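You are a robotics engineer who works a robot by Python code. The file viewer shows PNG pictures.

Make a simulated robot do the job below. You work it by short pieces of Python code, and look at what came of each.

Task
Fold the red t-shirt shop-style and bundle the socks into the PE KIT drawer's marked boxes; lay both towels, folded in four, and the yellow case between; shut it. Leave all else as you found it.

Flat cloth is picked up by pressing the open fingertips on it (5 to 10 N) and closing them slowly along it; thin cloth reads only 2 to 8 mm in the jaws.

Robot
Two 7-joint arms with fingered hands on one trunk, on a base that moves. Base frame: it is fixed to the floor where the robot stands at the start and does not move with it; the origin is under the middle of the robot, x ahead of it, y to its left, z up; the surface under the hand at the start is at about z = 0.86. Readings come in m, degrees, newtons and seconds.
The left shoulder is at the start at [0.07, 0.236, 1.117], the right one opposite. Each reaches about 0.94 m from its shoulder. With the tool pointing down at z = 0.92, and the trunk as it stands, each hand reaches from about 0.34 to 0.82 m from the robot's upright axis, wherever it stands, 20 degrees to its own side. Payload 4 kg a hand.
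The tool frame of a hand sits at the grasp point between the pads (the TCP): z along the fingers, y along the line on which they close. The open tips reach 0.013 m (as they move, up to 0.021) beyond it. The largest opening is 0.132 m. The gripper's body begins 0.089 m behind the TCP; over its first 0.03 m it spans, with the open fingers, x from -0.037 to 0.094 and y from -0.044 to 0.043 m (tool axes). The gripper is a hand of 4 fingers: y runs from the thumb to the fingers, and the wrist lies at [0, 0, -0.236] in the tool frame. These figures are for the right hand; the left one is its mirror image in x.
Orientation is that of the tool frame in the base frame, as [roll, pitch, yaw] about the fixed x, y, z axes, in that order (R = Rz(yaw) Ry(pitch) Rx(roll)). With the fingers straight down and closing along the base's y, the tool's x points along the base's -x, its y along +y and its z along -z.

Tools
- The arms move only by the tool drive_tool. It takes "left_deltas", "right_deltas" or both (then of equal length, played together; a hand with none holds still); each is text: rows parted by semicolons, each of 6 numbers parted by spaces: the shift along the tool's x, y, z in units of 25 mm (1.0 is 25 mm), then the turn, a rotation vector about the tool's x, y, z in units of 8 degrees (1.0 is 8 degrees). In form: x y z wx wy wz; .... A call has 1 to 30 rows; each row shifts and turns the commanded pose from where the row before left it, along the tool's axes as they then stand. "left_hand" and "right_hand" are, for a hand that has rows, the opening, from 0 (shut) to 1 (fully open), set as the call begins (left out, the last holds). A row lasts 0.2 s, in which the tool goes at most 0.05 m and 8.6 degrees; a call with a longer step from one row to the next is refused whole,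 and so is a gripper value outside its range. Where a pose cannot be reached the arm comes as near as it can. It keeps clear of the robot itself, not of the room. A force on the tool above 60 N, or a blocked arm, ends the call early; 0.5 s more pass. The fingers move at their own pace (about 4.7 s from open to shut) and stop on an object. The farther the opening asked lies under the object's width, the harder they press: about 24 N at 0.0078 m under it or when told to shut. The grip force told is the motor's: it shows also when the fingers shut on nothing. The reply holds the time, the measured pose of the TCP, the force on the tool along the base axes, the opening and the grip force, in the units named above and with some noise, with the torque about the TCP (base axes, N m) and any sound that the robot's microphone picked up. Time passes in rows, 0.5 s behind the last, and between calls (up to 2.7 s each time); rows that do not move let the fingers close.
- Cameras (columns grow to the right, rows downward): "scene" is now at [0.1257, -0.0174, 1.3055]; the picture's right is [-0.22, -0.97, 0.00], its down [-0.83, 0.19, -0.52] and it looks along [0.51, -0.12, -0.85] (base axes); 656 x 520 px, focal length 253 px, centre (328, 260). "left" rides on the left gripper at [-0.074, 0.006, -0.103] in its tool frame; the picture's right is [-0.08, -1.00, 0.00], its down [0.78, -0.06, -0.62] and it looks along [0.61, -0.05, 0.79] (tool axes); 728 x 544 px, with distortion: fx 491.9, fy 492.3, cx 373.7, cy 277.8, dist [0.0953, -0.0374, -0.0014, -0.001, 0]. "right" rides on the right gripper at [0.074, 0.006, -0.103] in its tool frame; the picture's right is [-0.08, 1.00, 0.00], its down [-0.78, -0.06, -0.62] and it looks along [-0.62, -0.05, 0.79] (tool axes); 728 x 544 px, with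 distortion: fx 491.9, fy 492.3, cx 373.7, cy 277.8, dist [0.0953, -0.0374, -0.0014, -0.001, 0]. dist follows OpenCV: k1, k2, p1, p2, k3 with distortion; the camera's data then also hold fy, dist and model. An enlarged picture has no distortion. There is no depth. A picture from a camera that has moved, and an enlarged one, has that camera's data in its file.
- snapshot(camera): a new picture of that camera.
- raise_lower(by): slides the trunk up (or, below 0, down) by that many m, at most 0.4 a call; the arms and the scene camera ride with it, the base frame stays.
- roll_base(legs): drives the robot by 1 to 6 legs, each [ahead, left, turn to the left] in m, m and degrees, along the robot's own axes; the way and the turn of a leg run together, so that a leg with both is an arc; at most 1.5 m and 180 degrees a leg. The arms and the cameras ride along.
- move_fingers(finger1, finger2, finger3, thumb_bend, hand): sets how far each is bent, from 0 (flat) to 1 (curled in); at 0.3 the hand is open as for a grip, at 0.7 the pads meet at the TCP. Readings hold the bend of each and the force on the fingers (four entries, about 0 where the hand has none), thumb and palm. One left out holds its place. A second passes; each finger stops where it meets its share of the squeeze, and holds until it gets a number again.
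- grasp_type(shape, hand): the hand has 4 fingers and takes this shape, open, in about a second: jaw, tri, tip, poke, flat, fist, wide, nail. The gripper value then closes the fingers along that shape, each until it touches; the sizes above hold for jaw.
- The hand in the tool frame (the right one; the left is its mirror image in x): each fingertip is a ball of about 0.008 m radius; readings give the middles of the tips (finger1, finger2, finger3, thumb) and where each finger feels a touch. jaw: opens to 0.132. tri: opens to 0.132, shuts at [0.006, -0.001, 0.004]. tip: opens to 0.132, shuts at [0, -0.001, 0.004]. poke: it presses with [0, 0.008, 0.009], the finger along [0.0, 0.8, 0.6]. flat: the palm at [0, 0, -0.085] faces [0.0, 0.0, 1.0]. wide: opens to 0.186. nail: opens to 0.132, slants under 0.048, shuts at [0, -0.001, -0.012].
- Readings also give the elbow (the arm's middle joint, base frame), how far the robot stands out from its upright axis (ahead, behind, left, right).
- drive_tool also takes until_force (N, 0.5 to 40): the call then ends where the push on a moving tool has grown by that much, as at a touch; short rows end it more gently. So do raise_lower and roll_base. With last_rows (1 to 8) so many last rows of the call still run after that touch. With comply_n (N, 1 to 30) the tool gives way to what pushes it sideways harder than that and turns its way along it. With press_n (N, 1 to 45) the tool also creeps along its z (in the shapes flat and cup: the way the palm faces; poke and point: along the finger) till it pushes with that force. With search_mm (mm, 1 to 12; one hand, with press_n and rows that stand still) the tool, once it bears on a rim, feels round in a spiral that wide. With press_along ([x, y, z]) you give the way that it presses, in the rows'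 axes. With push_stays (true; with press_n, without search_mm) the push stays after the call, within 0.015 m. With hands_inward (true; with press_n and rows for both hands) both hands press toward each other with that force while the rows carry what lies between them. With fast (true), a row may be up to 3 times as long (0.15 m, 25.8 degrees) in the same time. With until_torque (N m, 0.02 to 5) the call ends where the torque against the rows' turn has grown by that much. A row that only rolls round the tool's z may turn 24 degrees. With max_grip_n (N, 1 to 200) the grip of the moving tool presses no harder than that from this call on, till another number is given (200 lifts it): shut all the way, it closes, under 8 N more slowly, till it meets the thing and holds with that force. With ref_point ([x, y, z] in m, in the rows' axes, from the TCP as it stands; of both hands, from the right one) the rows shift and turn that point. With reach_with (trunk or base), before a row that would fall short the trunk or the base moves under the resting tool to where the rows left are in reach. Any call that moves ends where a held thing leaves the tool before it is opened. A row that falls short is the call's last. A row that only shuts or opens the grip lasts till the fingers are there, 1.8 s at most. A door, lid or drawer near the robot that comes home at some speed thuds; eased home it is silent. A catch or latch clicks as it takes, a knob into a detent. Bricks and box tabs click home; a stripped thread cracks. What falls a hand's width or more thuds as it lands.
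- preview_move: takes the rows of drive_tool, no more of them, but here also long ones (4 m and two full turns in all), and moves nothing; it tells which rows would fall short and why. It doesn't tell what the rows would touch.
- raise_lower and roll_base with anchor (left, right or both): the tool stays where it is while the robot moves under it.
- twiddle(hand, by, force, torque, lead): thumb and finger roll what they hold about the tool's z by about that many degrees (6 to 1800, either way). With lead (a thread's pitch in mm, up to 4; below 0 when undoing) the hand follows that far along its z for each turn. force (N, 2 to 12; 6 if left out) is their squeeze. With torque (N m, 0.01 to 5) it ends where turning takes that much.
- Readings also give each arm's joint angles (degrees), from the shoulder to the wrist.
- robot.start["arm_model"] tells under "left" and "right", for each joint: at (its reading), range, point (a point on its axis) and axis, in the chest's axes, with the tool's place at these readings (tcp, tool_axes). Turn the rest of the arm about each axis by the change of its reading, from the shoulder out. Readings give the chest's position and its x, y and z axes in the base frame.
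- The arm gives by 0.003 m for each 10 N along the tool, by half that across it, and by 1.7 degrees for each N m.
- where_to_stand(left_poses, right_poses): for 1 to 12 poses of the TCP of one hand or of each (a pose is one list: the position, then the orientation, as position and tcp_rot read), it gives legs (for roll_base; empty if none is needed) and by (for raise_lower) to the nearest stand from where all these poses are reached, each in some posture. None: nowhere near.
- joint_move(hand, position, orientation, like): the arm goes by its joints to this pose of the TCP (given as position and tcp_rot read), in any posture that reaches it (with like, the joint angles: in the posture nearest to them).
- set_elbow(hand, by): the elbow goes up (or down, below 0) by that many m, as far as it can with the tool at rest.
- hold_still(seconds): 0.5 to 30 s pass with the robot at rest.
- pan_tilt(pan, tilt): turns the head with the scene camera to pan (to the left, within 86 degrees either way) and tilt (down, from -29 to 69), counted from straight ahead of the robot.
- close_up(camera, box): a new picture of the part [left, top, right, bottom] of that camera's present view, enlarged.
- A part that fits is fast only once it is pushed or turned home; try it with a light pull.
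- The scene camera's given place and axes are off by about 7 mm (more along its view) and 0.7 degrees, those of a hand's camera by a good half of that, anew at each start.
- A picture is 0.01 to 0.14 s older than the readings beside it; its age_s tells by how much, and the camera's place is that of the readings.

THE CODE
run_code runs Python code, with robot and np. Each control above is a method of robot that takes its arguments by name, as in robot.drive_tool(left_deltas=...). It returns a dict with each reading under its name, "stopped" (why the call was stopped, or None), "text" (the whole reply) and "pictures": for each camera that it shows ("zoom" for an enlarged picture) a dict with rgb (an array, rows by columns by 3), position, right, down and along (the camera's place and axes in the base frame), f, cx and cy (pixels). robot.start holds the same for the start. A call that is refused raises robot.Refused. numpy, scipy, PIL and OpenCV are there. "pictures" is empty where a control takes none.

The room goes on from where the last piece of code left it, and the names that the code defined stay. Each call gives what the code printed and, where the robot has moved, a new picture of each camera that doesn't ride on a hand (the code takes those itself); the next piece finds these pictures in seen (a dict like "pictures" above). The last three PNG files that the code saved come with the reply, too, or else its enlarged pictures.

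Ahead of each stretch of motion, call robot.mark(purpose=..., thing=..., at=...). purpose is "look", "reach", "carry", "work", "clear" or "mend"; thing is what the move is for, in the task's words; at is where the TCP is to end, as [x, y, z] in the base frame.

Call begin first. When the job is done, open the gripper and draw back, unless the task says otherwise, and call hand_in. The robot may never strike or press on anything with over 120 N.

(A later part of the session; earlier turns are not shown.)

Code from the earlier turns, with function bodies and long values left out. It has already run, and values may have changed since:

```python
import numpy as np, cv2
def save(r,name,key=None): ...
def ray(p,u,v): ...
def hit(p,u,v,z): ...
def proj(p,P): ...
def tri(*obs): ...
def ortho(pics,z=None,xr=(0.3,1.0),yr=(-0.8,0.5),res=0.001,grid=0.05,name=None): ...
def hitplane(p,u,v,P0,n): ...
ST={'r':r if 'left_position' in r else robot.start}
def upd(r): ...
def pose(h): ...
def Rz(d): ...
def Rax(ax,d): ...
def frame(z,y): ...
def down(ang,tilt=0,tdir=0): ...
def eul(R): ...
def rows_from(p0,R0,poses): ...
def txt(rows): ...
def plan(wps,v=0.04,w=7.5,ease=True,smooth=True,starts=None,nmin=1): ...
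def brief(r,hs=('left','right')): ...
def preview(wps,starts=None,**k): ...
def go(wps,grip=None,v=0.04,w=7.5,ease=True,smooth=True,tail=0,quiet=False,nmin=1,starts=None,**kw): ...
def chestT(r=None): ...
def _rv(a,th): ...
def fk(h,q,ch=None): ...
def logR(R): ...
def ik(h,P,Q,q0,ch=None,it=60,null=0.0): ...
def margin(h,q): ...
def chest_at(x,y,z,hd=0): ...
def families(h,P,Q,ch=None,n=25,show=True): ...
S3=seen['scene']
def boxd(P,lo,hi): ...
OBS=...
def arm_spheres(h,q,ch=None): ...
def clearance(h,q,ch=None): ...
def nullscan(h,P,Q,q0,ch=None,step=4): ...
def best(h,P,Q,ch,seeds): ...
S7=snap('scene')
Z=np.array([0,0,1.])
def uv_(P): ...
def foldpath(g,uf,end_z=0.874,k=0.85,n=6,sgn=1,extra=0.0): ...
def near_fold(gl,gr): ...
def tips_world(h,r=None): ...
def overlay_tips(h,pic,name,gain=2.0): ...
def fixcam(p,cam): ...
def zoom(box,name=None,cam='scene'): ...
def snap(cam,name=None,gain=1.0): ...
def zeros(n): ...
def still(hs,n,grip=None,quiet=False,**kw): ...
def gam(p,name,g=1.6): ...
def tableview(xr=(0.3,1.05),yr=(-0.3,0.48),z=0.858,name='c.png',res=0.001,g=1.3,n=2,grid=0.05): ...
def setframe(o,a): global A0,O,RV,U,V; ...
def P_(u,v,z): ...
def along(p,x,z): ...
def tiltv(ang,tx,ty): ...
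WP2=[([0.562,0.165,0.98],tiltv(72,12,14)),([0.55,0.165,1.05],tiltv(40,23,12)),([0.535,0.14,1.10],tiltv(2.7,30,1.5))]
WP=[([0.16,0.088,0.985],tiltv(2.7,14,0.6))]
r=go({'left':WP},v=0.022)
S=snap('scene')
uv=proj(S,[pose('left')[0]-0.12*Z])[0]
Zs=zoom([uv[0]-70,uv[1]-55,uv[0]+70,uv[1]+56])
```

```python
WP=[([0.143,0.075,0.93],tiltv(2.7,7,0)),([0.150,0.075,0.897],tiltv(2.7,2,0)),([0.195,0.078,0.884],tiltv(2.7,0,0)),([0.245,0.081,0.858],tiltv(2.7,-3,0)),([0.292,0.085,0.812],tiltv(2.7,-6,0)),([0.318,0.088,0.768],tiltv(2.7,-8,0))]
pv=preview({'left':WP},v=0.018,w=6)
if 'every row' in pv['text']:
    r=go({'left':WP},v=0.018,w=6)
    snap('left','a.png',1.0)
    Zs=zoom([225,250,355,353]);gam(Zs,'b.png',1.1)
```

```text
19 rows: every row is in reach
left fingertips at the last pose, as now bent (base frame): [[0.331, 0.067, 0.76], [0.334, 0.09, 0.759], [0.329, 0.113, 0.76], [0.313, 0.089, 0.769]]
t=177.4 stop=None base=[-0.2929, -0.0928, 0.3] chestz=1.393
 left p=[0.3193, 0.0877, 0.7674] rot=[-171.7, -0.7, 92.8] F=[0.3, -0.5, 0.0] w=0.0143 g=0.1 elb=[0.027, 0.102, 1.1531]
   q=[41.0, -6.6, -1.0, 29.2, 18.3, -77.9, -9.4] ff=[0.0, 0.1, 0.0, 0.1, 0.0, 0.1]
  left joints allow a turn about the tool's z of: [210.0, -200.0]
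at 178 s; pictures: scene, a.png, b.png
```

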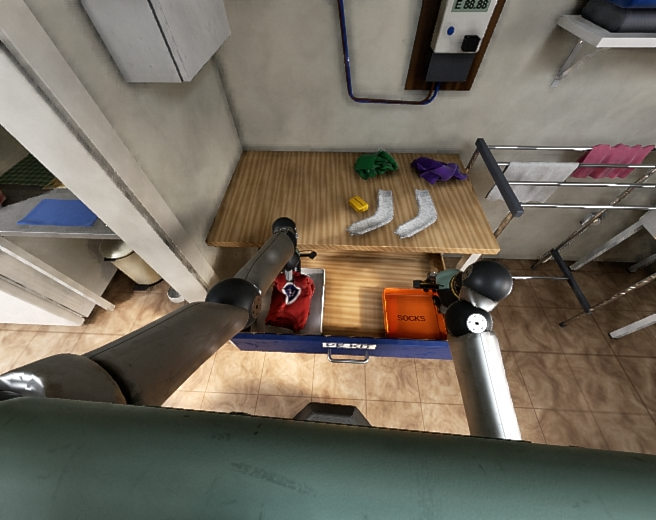

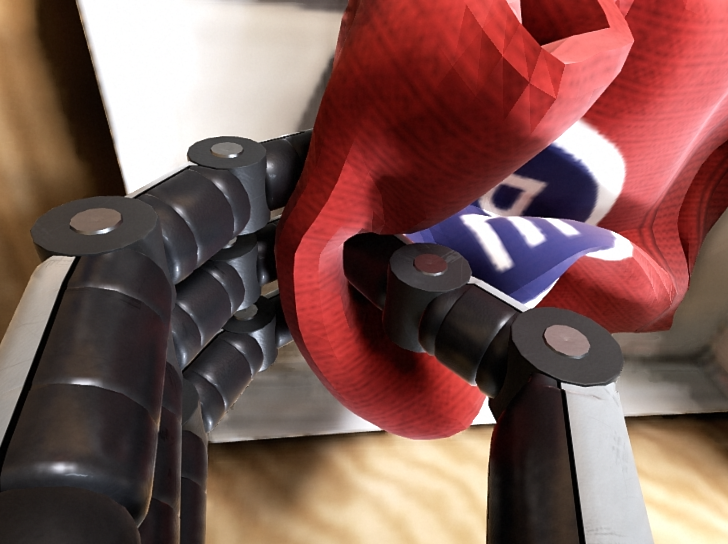

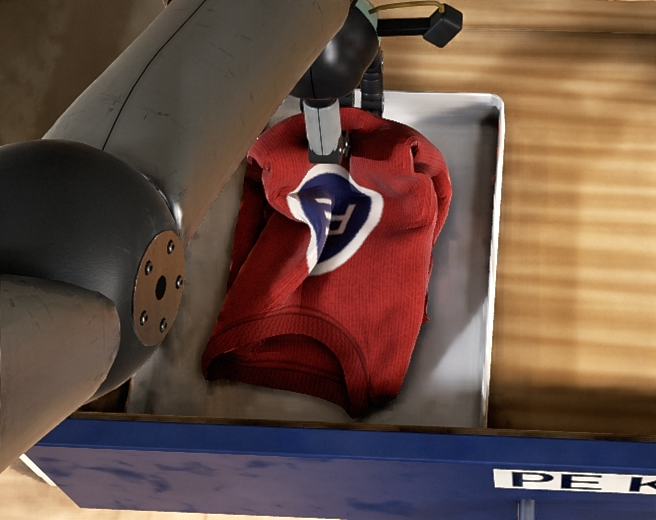

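```python
WP=[([0.328,0.097,0.742],tiltv(0,-2,0))]
pv=preview({'left':WP+[([0.345,0.097,0.742],tiltv(0,3,0)),([0.34,0.097,0.80],tiltv(0,6,0))]},v=0.012,w=4)
if 'every row' in pv['text']:
    r=go({'left':WP},v=0.012,w=4)
    robot.mark(purpose='clear',thing='red t-shirt',at=[0.3,0.2,0.95])
    r=still(['left'],1,grip=0.2)
    r=go({'left':[([0.347,0.097,0.744],tiltv(0,3,0)),([0.345,0.097,0.80],tiltv(0,6,0))]},v=0.012)
    snap('left','a.png',1.0)
    Zs=zoom([225,250,355,353]);gam(Zs,'b.png',1.1)
```

```text
11 rows: every row is in reach
left fingertips at the last pose, as now bent (base frame): [[0.352, 0.075, 0.796], [0.356, 0.098, 0.796], [0.352, 0.121, 0.795], [0.335, 0.098, 0.8]]
t=182.6 stop=None base=[-0.2929, -0.0928, 0.3] chestz=1.393
 left p=[0.3265, 0.0976, 0.7419] rot=[-178.3, 0.3, 90.1] F=[0.1, -0.1, 0.0] w=0.0143 g=0.1 elb=[0.0081, 0.1078, 1.135]
   q=[36.7, -5.9, 1.2, 32.9, 15.3, -70.6, -11.8] ff=[0.0, 0.0, 0.0, 0.0, 0.1, 0.1]
  left joints allow a turn about the tool's z of: [210.0, -210.0]
t=183.7 stop=None base=[-0.2929, -0.0928, 0.3] chestz=1.393
 left p=[0.3266, 0.0979, 0.7417] rot=[-178.2, 0.3, 90.0] F=[0.2, 0.2, -0.2] w=0.0252 g=8.1 elb=[0.0081, 0.1078, 1.135]
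   q=[36.7, -5.9, 1.2, 32.8, 15.3, -70.5, -11.8] ff=[0.1, 0.0, 0.1, 0.0, 0.1, 0.0]
  left_mean force: [0.27, 0.11, -0.07] | right_mean force: [0.41, 0.3, 0.12] | left joints allow a turn about the tool's z of: [210.0, -210.0]
t=185.4 stop=stopped in row 7 (left hand): the held thing left the tool; the commanded pose is now the measured one base=[-0.2929, -0.0928, 0.3] chestz=1.393
 left p=[0.3456, 0.0972, 0.7849] rot=[174.4, -0.3, 90.0] F=[0.2, 0.8, -0.3] w=0.0239 g=0.1 elb=[-0.0259, 0.1059, 1.1081]
   q=[29.4, -5.9, -2.1, 51.7, 19.0, -74.9, -14.1] ff=[0.1, 0.0, 0.0, 0.1, 0.0, 0.1]
  left joints allow a turn about the tool's z of: [320.0, -100.0] | stopped in row 7 (left hand): the held thing left the tool; the commanded pose is now the measured one
at 185 s; pictures: scene, a.png, b.png
```

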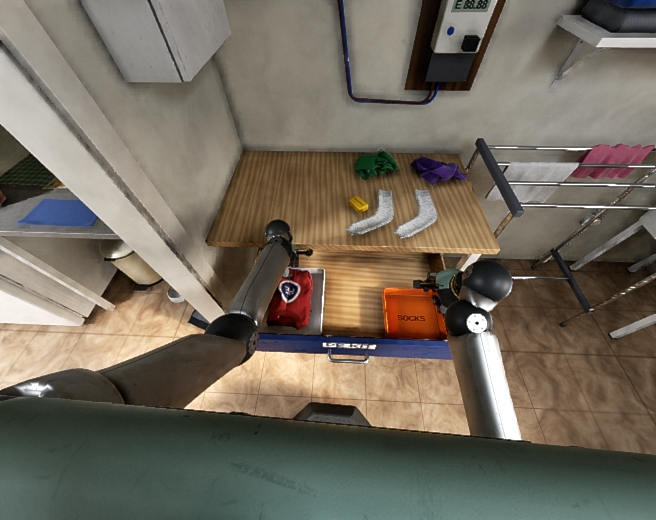

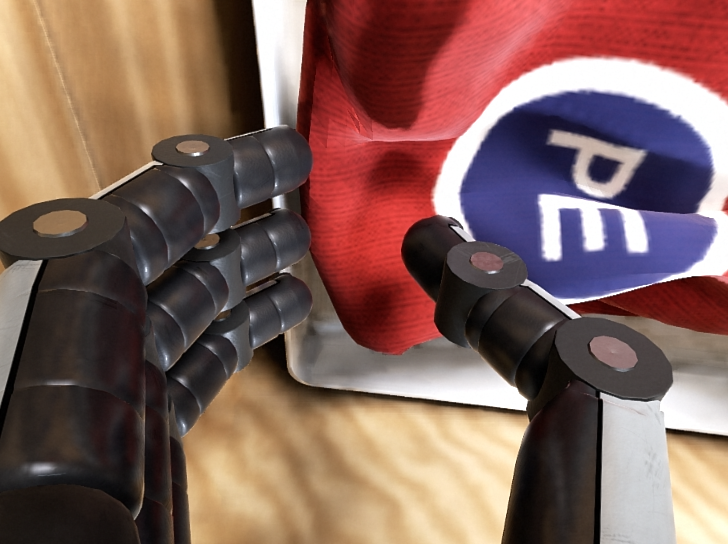

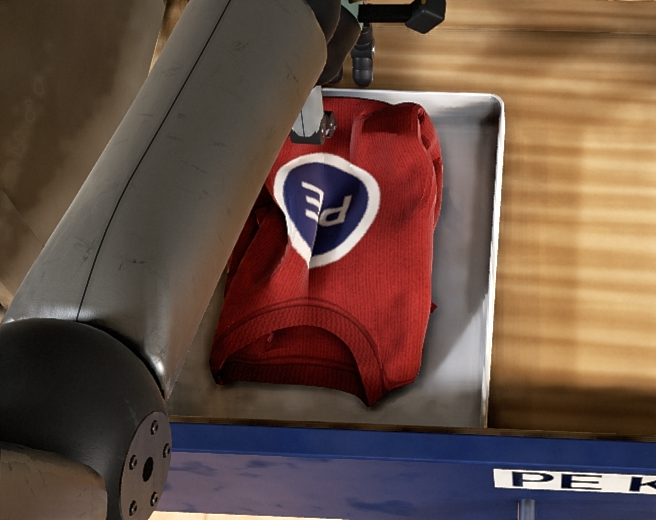

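```python
r=go({'left':[([0.33,0.12,0.87],tiltv(2,10,0)),([0.27,0.24,0.97],tiltv(2.7,22,0))]},v=0.035)
Zs=zoom([235,255,345,342]);gam(Zs,'b.png',1.2)
ortho([Zs],z=0.72,xr=(0.05,0.43),yr=(-0.08,0.28),res=0.0005,name='a.png');
snap('left','c.png')
```

```text
t=188.4 stop=None base=[-0.2929, -0.0928, 0.3] chestz=1.393
 left p=[0.2705, 0.2397, 0.9696] rot=[158.0, 0.9, 92.7] F=[-0.3, 2.0, -0.4] w=0.0255 g=0.0 elb=[-0.1369, 0.1491, 1.055]
   q=[9.3, 0.1, 10.4, 108.5, 21.0, -96.2, -28.3] ff=[0.0, 0.0, 0.0, 0.0, 0.1, 0.0]
  left joints allow a turn about the tool's z of: [170.0, -240.0]
at 188 s; pictures: scene, b.png, a.png, c.png
```

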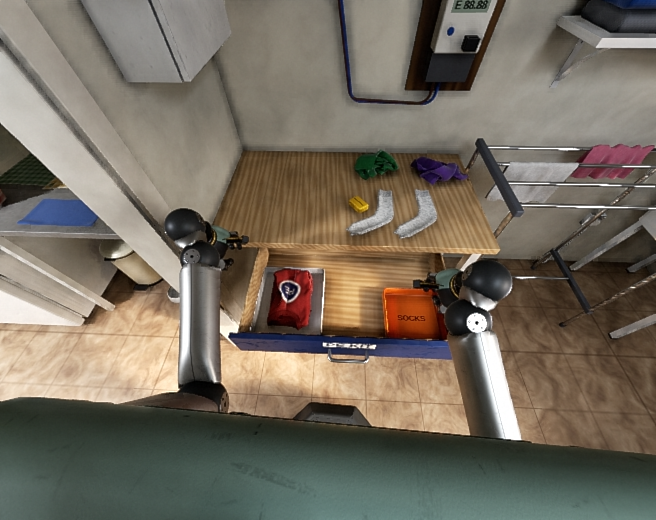

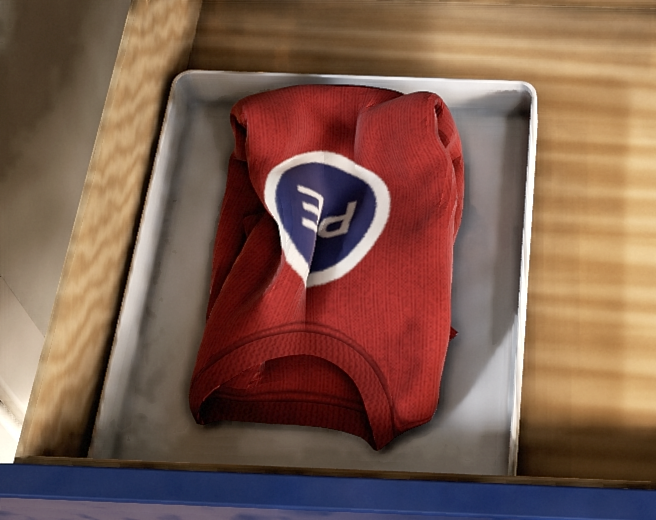

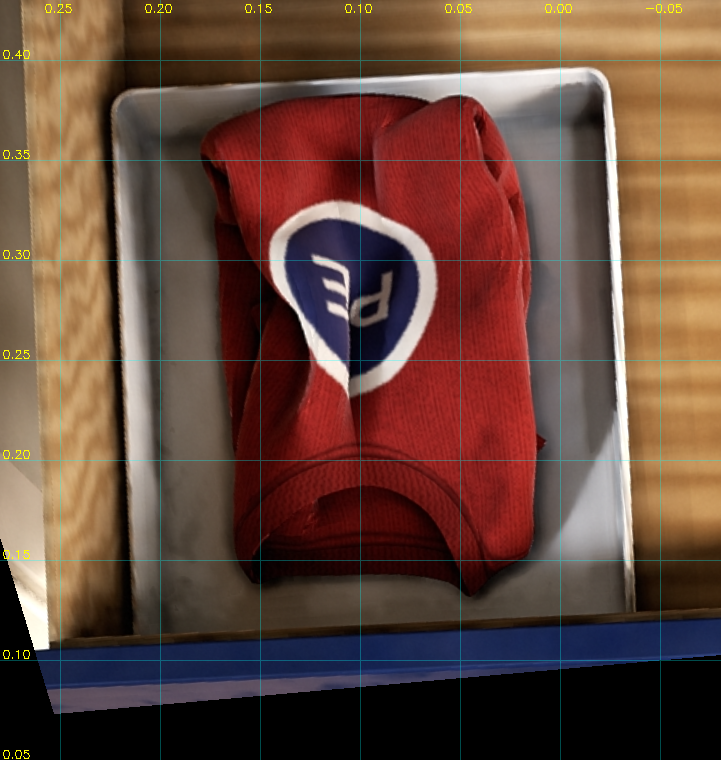

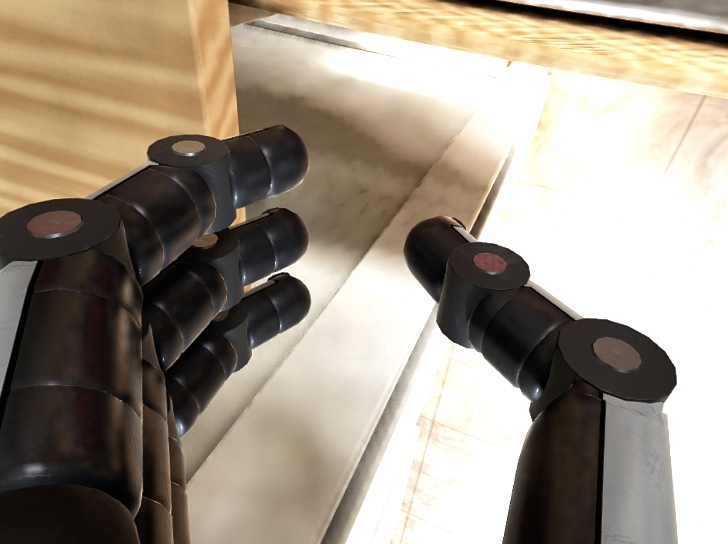

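```python
S9=snap('scene');SH9=Zs
K9=zoom([335,175,455,250],'a.png');RK9=zoom([450,120,570,230],'b.png')
print('rack near end',tri((S9,517,211),(S7,588,297)) )
print('rack near end',tri((S9,517,211),(S3,494,182)),'far end',tri((S9,480,141),(S3,430,138)))
_=ortho([K9],z=0.862,xr=(0.42,0.82),yr=(-0.52,-0.05),res=0.0005,name='c.png')
```

```text
rack near end (array([ 0.4347, -0.5983,  1.0562]), [0.0028, 0.0028])
rack near end (array([ 0.5424, -0.6929,  0.9553]), [0.0031, 0.0031]) far end (array([ 0.9683, -0.663 ,  0.9689]), [0.0003, 0.0003])
at 188 s; pictures: a.png, b.png, c.png
```

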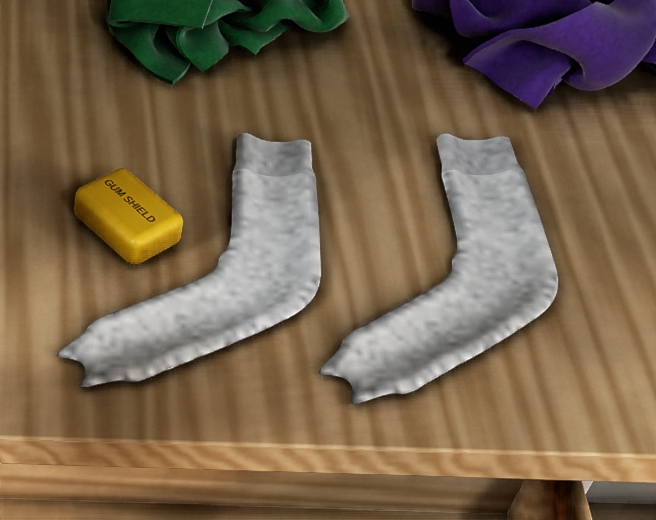

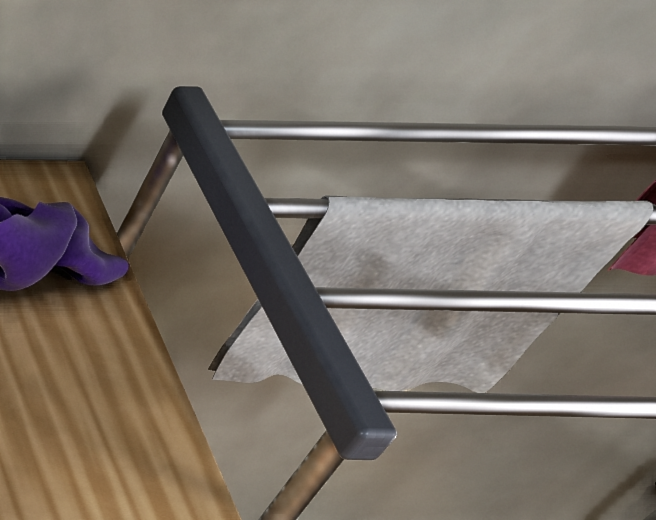

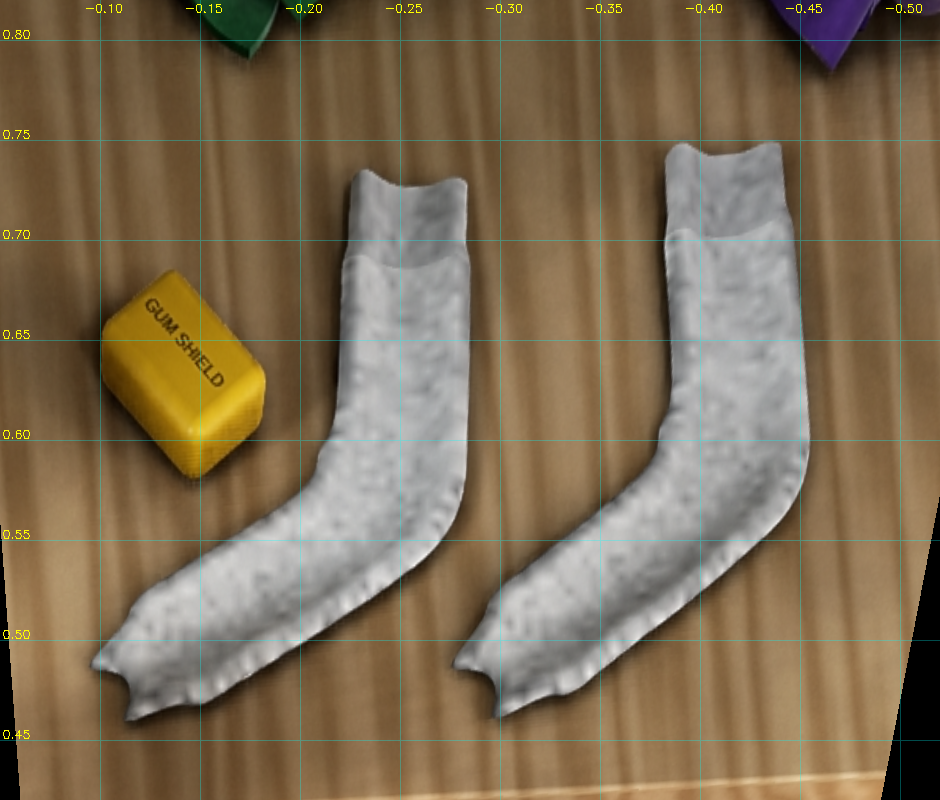

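```python
OBS['rack']=([0.52,-1.5,0.0],[1.0,-0.655,0.985])
toeB=np.array([0.4986,-0.320]);cufB=np.array([0.717,-0.412]);toeA=np.array([0.4955,-0.140]);cufA=np.array([0.702,-0.254])
stand=np.array([0.09,-0.38]);b=np.array(ST['r']['robot x, y, heading'][:2]);off=b-stand
W={'left':[(np.r_[toeB+off+[0,0.02],0.955],tiltv(36,16,0))],'right':[(np.r_[cufB+off+[-0.01,-0.02],0.955],tiltv(91,10,0))]}
robot.mark(purpose='reach',thing='socks',at=[*cufB,0.875])
pv=preview(W)
if 'every row' in pv['text']:
    r=go(W,grip={'left':0.3,'right':0.3},w=7.5)
    d=stand-b
    r=upd(robot.roll_base(legs=[[d[0],d[1],0]]));brief(r)
    snap('left','a.png');snap('right','b.png',1.5)
```

```text
13 rows: every row is in reach
left fingertips at the last pose, as now bent (base frame): [[0.146, -0.018, 0.958], [0.133, 0.001, 0.955], [0.12, 0.019, 0.952], [0.098, -0.025, 0.946]]
right fingertips at the last pose, as now bent (base frame): [[0.303, -0.133, 0.945], [0.325, -0.133, 0.949], [0.348, -0.133, 0.954], [0.325, -0.157, 0.951]]
t=191.5 stop=None base=[-0.2929, -0.0928, 0.3] chestz=1.393
 left p=[0.1144, -0.0115, 0.9556] rot=[167.0, 9.3, 124.9] F=[0.0, 1.4, -0.4] w=0.0385 g=0.0 elb=[-0.1561, 0.252, 1.0689]
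   q=[8.4, 22.4, -51.7, 125.9, 29.3, -105.2, 62.2] ff=[0.0, 0.0, 0.0, 0.1, 0.1, 0.0]
 right p=[0.3239, -0.1433, 0.9548] rot=[-179.6, 9.8, -179.0] F=[0.1, 0.0, -0.1] w=0.0382 g=0.0 elb=[-0.041, -0.278, 1.1001]
   q=[26.9, -6.4, -21.3, 82.1, 0.4, -100.3, -69.2] ff=[0.1, 0.1, 0.0, 0.0, 0.0, 0.0]
  left joints allow a turn about the tool's z of: [260.0, -120.0] | right joints allow a turn about the tool's z of: [300.0, -160.0]
t=194.2 stop=None base=[0.0937, -0.3962, -0.6] chestz=1.393
 left p=[0.502, -0.319, 0.9552] rot=[167.0, 9.2, 124.0] F=[0.2, 1.3, -0.6] w=0.0385 g=0.0 elb=[0.2331, -0.05, 1.069]
   q=[8.2, 22.6, -51.7, 126.1, 29.3, -105.2, 62.2] ff=[0.0, 0.1, 0.0, 0.1, 0.1, 0.0]
 right p=[0.7092, -0.4549, 0.9541] rot=[-179.8, 9.8, -179.9] F=[0.4, 0.1, -0.3] w=0.0382 g=0.1 elb=[0.34, -0.5831, 1.099]
   q=[26.6, -6.4, -21.2, 82.7, 0.5, -100.5, -69.2] ff=[0.0, 0.0, 0.0, 0.1, 0.1, 0.1]
at 194 s; pictures: scene, a.png, b.png
```

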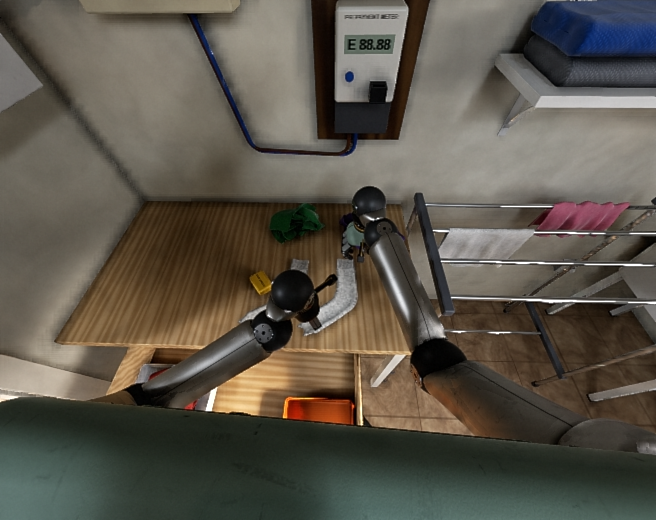

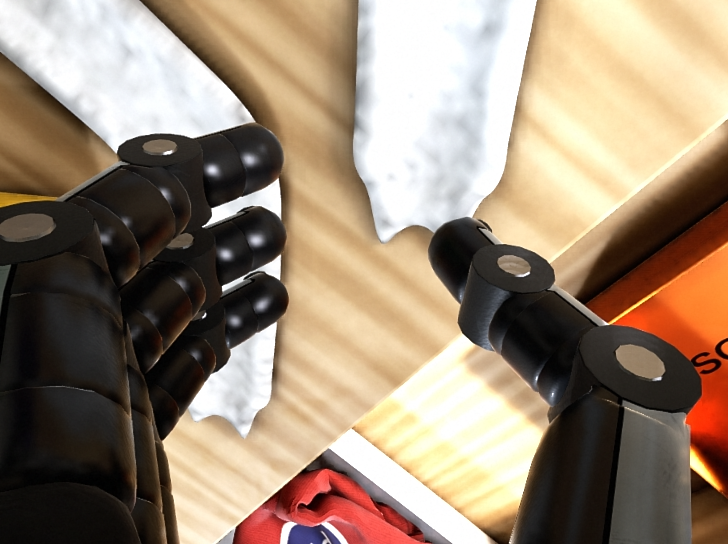

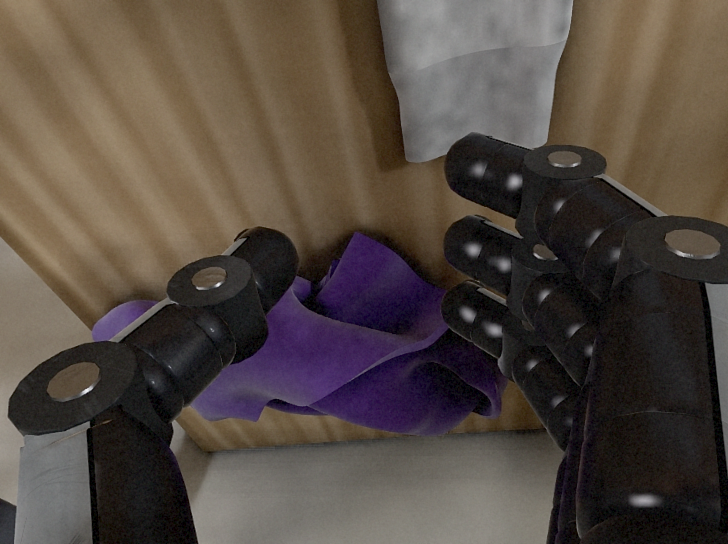

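```python
L8=snap('left');R8=snap('right')
a,b_=hit(L8,354,150,0.868),hit(L8,512,160,0.868);print('toe edges',a,b_,'tips',hit(L8,384,243,0.868),hit(L8,470,225,0.868), 'foot',hit(L8,358,0,0.868),hit(L8,537,0,0.868))
c,d=hit(R8,408,162,0.87),hit(R8,546,145,0.87);print('cuff end',c,d,hit(R8,388,70,0.87),hit(R8,566,40,0.87))
gl=(a+b_)/2;gl[2]=0.884
gr=(c+d)/2+[-0.028,0,0];gr[2]=0.884
print(gl,gr)
W={'left':[(gl+0.03*Z,tiltv(36,4,0)),(gl,down(36))],'right':[(gr+0.03*Z,tiltv(91,2,0)),(gr,down(91))]}
pv=preview({h:W[h]+[(W[h][-1][0]+[0,0,0.09],tiltv(36 if h=='left' else 91,16 if h=='left' else 10,0))] for h in W},v=0.02)
```

```text
toe edges [ 0.5219 -0.3085  0.868 ] [ 0.4736 -0.3486  0.868 ] tips [ 0.4859 -0.2864  0.868 ] [ 0.4656 -0.319   0.868 ] foot [ 0.5536 -0.3496  0.868 ] [ 0.507  -0.3886  0.868 ]
cuff end [ 0.738  -0.4424  0.87  ] [ 0.7351 -0.3875  0.87  ] [ 0.6996 -0.4485  0.87  ] [ 0.6952 -0.3887  0.87  ]
[ 0.4977 -0.3286  0.884 ] [ 0.7086 -0.4149  0.884 ]
11 rows: every row is in reach
left fingertips at the last pose, as now bent (base frame): [[0.532, -0.33, 0.978], [0.52, -0.311, 0.975], [0.507, -0.292, 0.972], [0.475, -0.344, 0.964]]
right fingertips at the last pose, as now bent (base frame): [[0.686, -0.386, 0.965], [0.709, -0.385, 0.969], [0.731, -0.385, 0.974], [0.709, -0.442, 0.971]]
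at 194 s; pictures: scene
```

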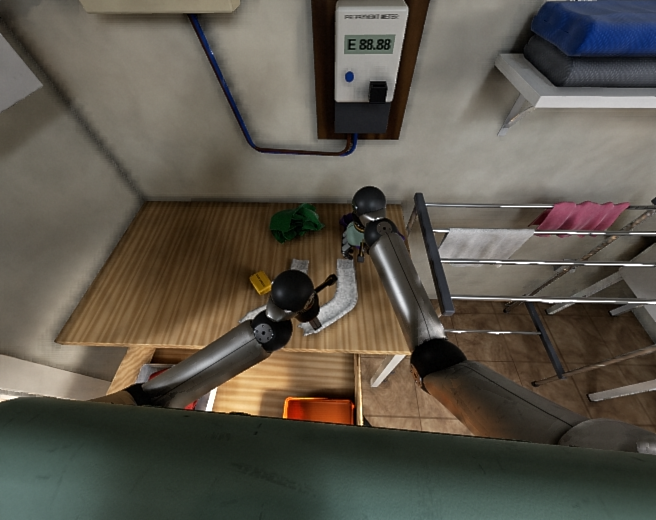

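```python
r=go(W,v=0.018,quiet=True)
r=still(['left','right'],7,press_n=6,quiet=True)
r=still(['left','right'],7,grip=0.01,press_n=6);print(r['left_fingertips'],r['right_fingertips'])
snap('left','a.png');snap('right','b.png',1.5)
```

```text
t=202.2 stop=None base=[0.0954, -0.3929, -0.8] chestz=1.393
 left p=[0.4978, -0.3285, 0.8737] rot=[-179.9, 0.2, 126.0] F=[0.2, -1.6, 5.9] w=0.0000 g=23.6 elb=[0.2121, -0.1311, 1.049]
   q=[3.8, 8.1, -39.6, 106.7, 31.9, -106.7, 45.5] ff=[0.0, 0.0, 0.1, 0.1, 0.0, 0.1]
 right p=[0.7089, -0.4135, 0.8764] rot=[179.9, 0.0, -179.1] F=[-1.3, -0.8, 5.8] w=0.0000 g=23.7 elb=[0.372, -0.5462, 1.1301]
   q=[33.9, -12.8, -18.3, 56.5, -0.4, -92.3, -69.1] ff=[0.0, 0.1, 0.0, 0.0, 0.0, 0.1]
  left_mean force: [0.04, -1.03, 5.49] | right_mean force: [-1.24, -0.88, 5.76] | left joints allow a turn about the tool's z of: [190.0, -150.0] | right joints allow a turn about the tool's z of: [30.0, -240.0]
[[-0.0228, -0.0027, 0.0027], [0.0006, 0.0104, 0.0057], [0.0229, -0.0117, -0.0017], [-0.0004, -0.0077, 0.0023]] [[0.0229, -0.002, 0.0024], [-0.0002, 0.0116, 0.0062], [-0.0232, -0.0069, -0.0002], [0.0001, -0.0076, 0.0036]]
at 202 s; pictures: scene, a.png, b.png
```

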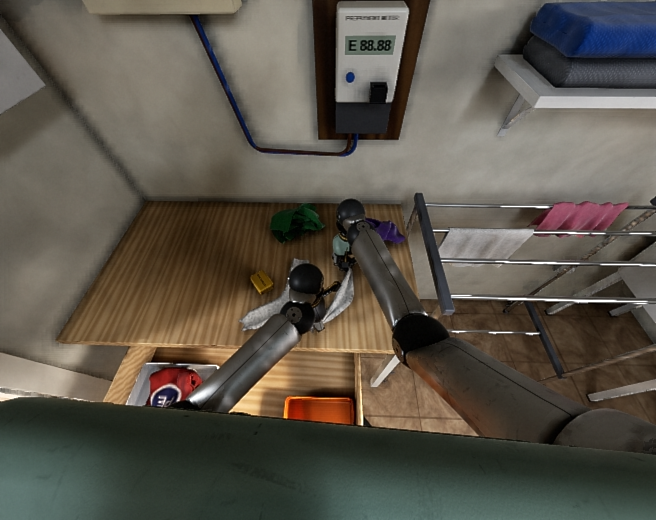

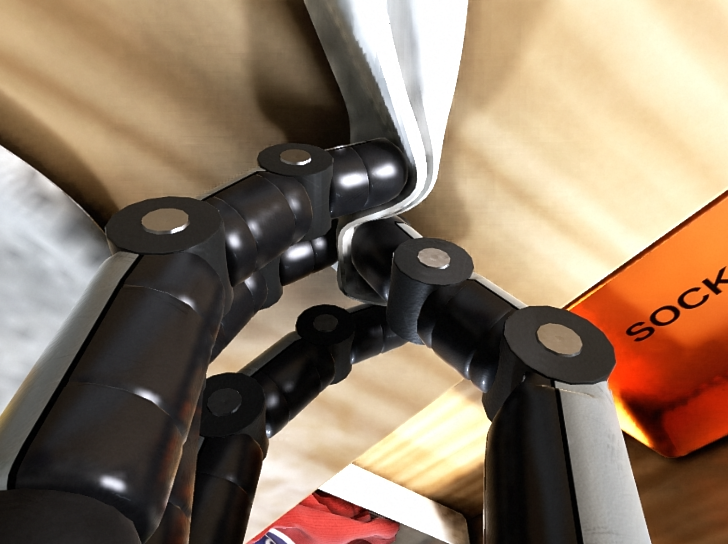

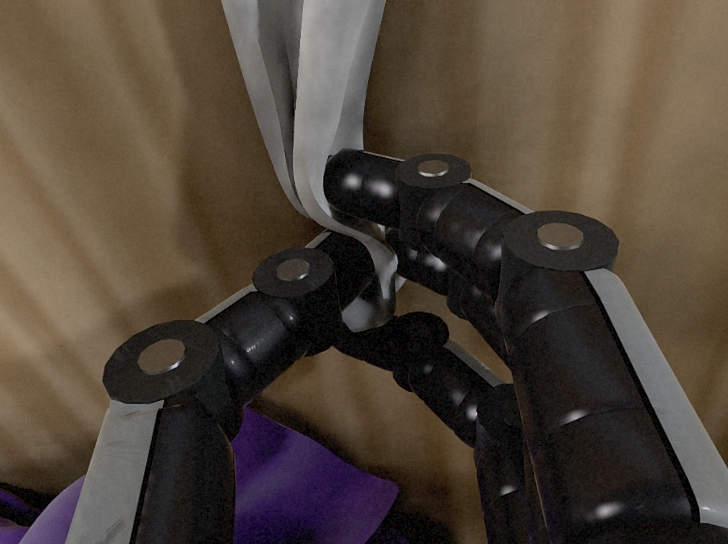

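```python
pl,_=pose('left');pr,_=pose('right')
robot.mark(purpose='carry',thing='socks',at=[*cufA,0.885])
W={'left':[(pl+[0,0,0.085],tiltv(34,16,0))],'right':[(pr+[-0.008,-0.005,0.085],tiltv(90,9,0))]}
r=go(W,v=0.02,quiet=True)
r=upd(robot.roll_base(legs=[[-0.005,0.155,0]]));brief(r)
snap('left','a.png');snap('right','b.png',1.5);_=tableview(xr=(0.42,0.82),yr=(-0.52,-0.05),res=0.0005,z=0.862,g=1.0)
```

```text
t=205.8 stop=None base=[0.0869, -0.2457, -0.7] chestz=1.393
 left p=[0.4944, -0.1759, 0.9555] rot=[166.8, 8.7, 123.1] F=[0.9, 0.9, -0.3] w=0.0000 g=23.5 elb=[0.238, 0.0971, 1.0701]
   q=[9.9, 22.0, -53.9, 125.3, 28.4, -105.9, 63.7] ff=[0.0, 0.0, 0.0, 0.1, 0.1, 0.1]
 right p=[0.6967, -0.2663, 0.9585] rot=[-179.8, 9.2, -179.8] F=[-0.9, 0.6, -0.1] w=0.0000 g=24.2 elb=[0.3409, -0.4169, 1.1038]
   q=[27.7, -8.6, -24.0, 80.8, -0.2, -100.9, -65.3] ff=[0.0, 0.0, 0.0, 0.1, 0.0, 0.1]
at 206 s; pictures: scene, a.png, b.png, c.png
```

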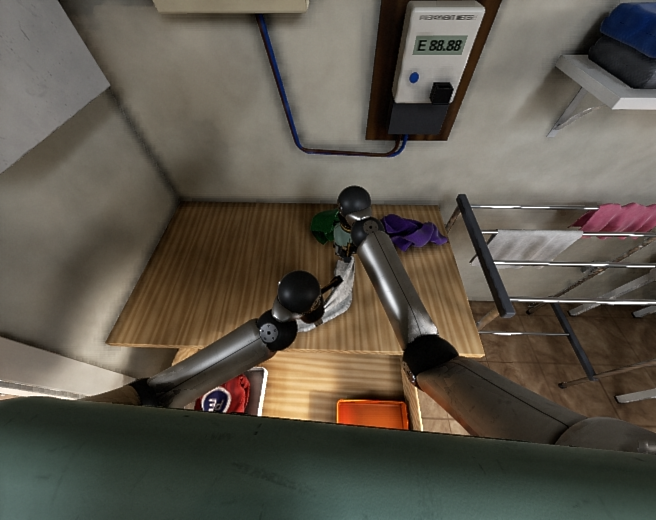

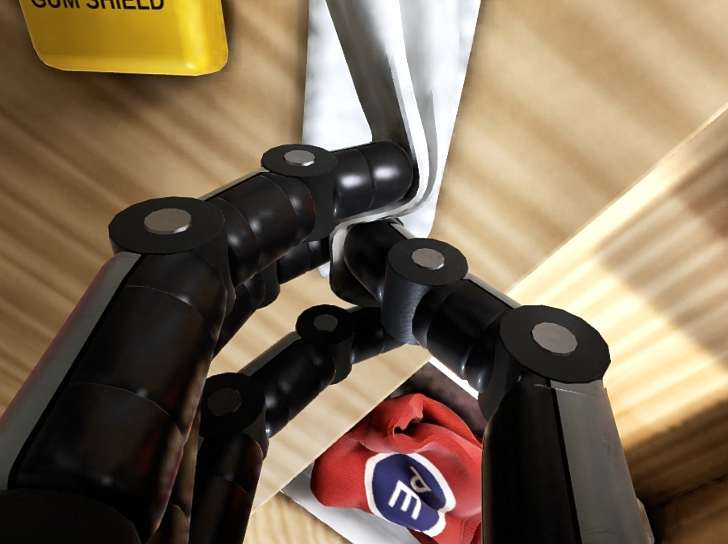

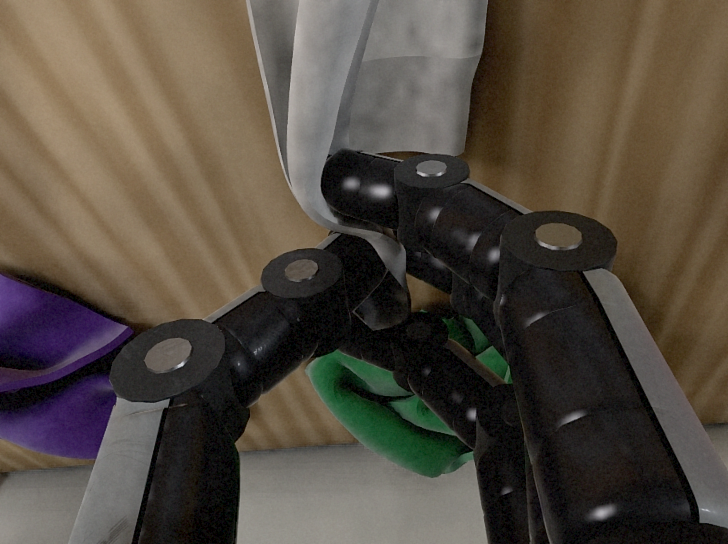

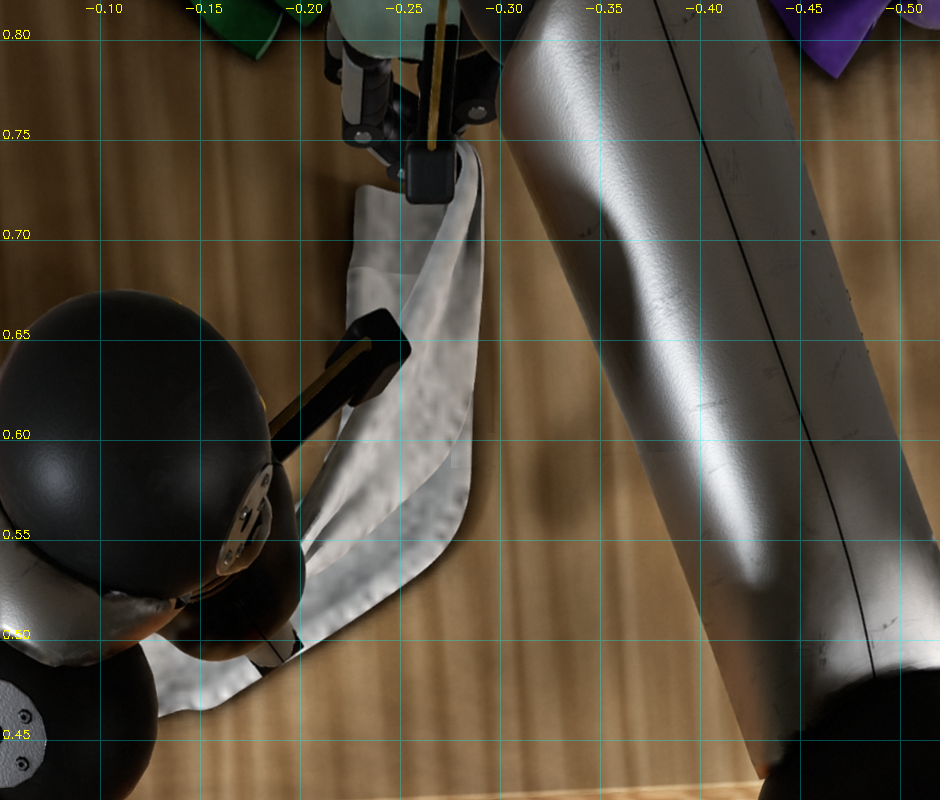

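```python
W={'left':[([0.490,-0.176,0.925],tiltv(33,10,0)),([0.493,-0.152,0.888],tiltv(31,2,0))],'right':[([0.692,-0.268,0.927],tiltv(90,5,0)),([0.694,-0.254,0.889],tiltv(89,0,0))]}
pv=preview(W,v=0.014)
if 'every row' in pv['text']:
    r=go(W,v=0.014)
    snap('left','a.png');snap('right','b.png',1.5);_=tableview(xr=(0.42,0.82),yr=(-0.52,-0.05),res=0.0005,z=0.862,g=1.0)
```

```text
7 rows: every row is in reach
left fingertips at the last pose, as now bent (base frame): [[0.5, -0.174, 0.886], [0.502, -0.146, 0.881], [0.47, -0.139, 0.888], [0.487, -0.156, 0.885]]
right fingertips at the last pose, as now bent (base frame): [[0.67, -0.257, 0.887], [0.694, -0.241, 0.882], [0.716, -0.262, 0.889], [0.693, -0.258, 0.886]]
t=207.7 stop=None base=[0.087, -0.2458, -0.7] chestz=1.393
 left p=[0.4927, -0.1529, 0.8885] rot=[178.4, 1.0, 121.1] F=[1.6, -0.6, 0.2] w=0.0000 g=24.3 elb=[0.1978, 0.0399, 1.05]
   q=[1.9, 11.3, -37.9, 112.3, 30.7, -107.5, 40.7] ff=[0.0, 0.0, 0.0, 0.0, 0.1, 0.0]
 right p=[0.6941, -0.2552, 0.8892] rot=[-180.0, 0.2, 178.9] F=[-1.5, 1.1, -0.5] w=0.0000 g=24.0 elb=[0.3582, -0.3951, 1.122]
   q=[31.6, -12.7, -19.9, 62.1, -0.4, -95.6, -65.8] ff=[0.0, 0.0, 0.0, 0.0, 0.1, 0.0]
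  left joints allow a turn about the tool's z of: [200.0, -150.0] | right joints allow a turn about the tool's z of: [30.0, -250.0]
at 208 s; pictures: scene, a.png, b.png, c.png
```

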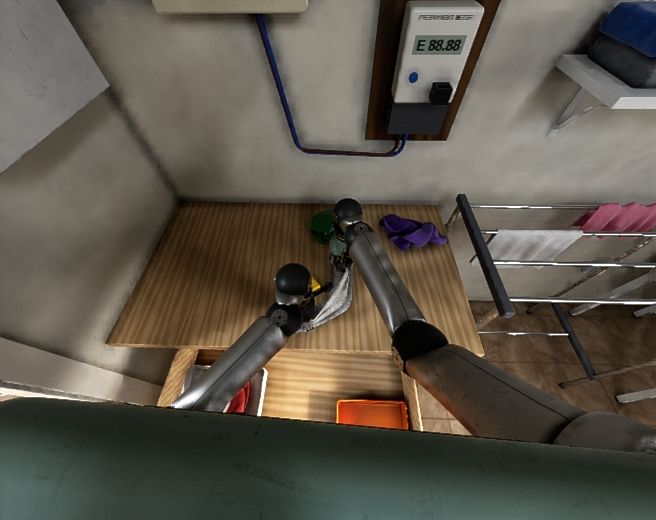

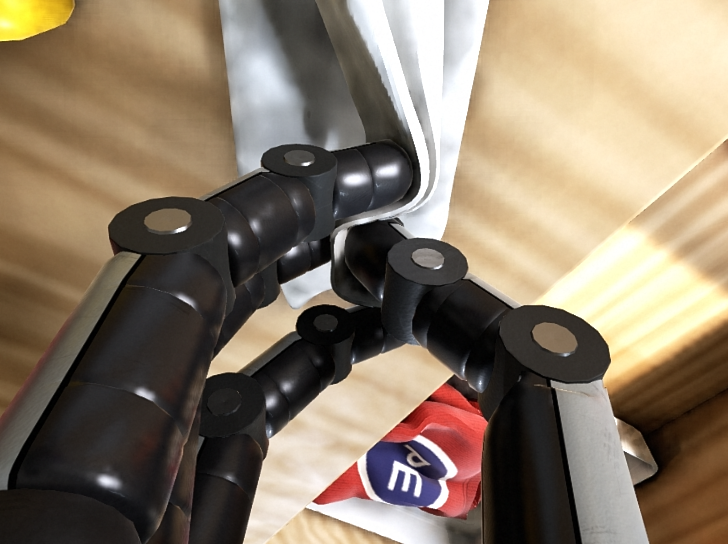

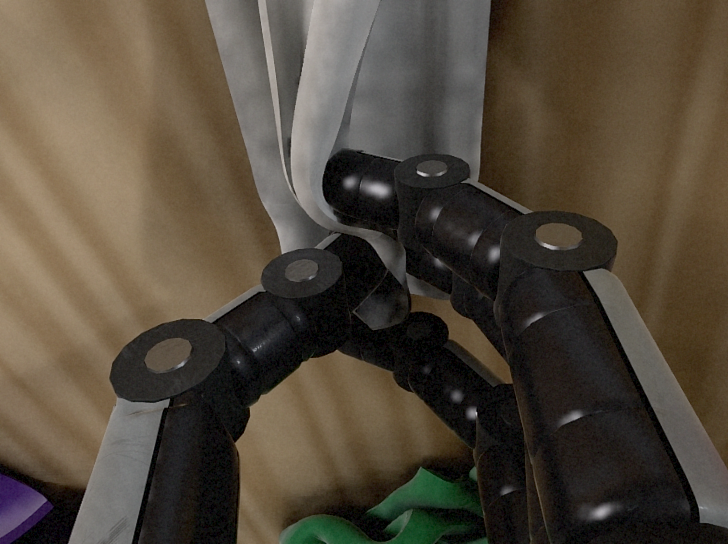

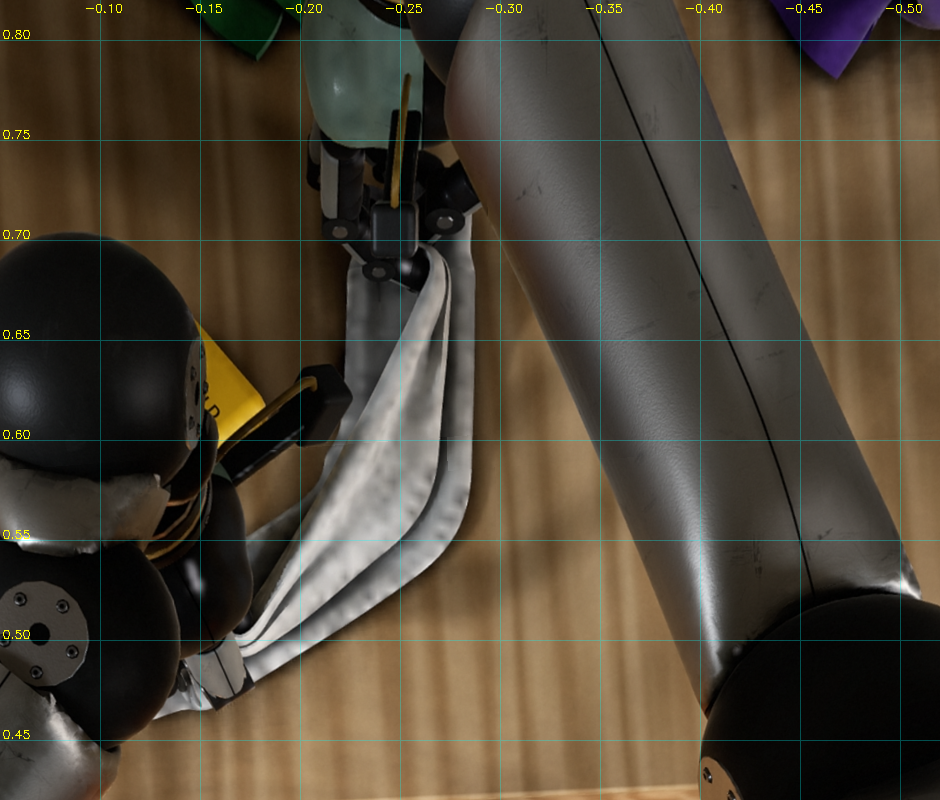

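```python
pl,_=pose('left');pr,_=pose('right')
r=go({'left':[(pl+[0.001,-0.005,-0.003],down(31))],'right':[(pr+[-0.005,-0.002,-0.003],down(89))]},v=0.006,quiet=True)
robot.mark(purpose='clear',thing='socks',at=[0.62,-0.45,0.96])
r=still(['left','right'],1,grip={'left':0.4,'right':0.33},quiet=True)
pl,_=pose('left');pr,_=pose('right')
r=go({'left':[(pl+[0,0,0.015],down(31)),(pl+[0,0,0.025],down(31))],'right':[(pr+[-0.005,-0.005,0.04],tiltv(89,5,0)),([0.62,-0.45,0.96],tiltv(75,16,0))]},v=0.03)
snap('left','a.png');_=tableview(xr=(0.42,0.82),yr=(-0.52,-0.05),res=0.0005,z=0.862,g=1.0)
```

```text
t=213.5 stop=None base=[0.0869, -0.2458, -0.7] chestz=1.393
 left p=[0.4927, -0.1579, 0.9099] rot=[179.9, 0.2, 121.2] F=[0.4, 0.1, 0.1] w=0.0523 g=0.0 elb=[0.212, 0.037, 1.0521]
   q=[4.2, 10.8, -37.9, 113.5, 30.0, -112.5, 41.7] ff=[0.0, 0.0, 0.0, 0.0, 0.0, 0.1]
 right p=[0.6209, -0.4498, 0.9586] rot=[175.5, 15.3, 164.5] F=[0.2, 0.2, -0.3] w=0.0442 g=0.1 elb=[0.2221, -0.4848, 1.051]
   q=[5.8, 1.3, -6.6, 111.6, 3.0, -101.3, -72.0] ff=[0.0, 0.0, 0.0, 0.0, 0.1, 0.0]
  left joints allow a turn about the tool's z of: [190.0, -140.0] | right joints allow a turn about the tool's z of: [280.0, -110.0]
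at 214 s; pictures: scene, a.png, c.png
```

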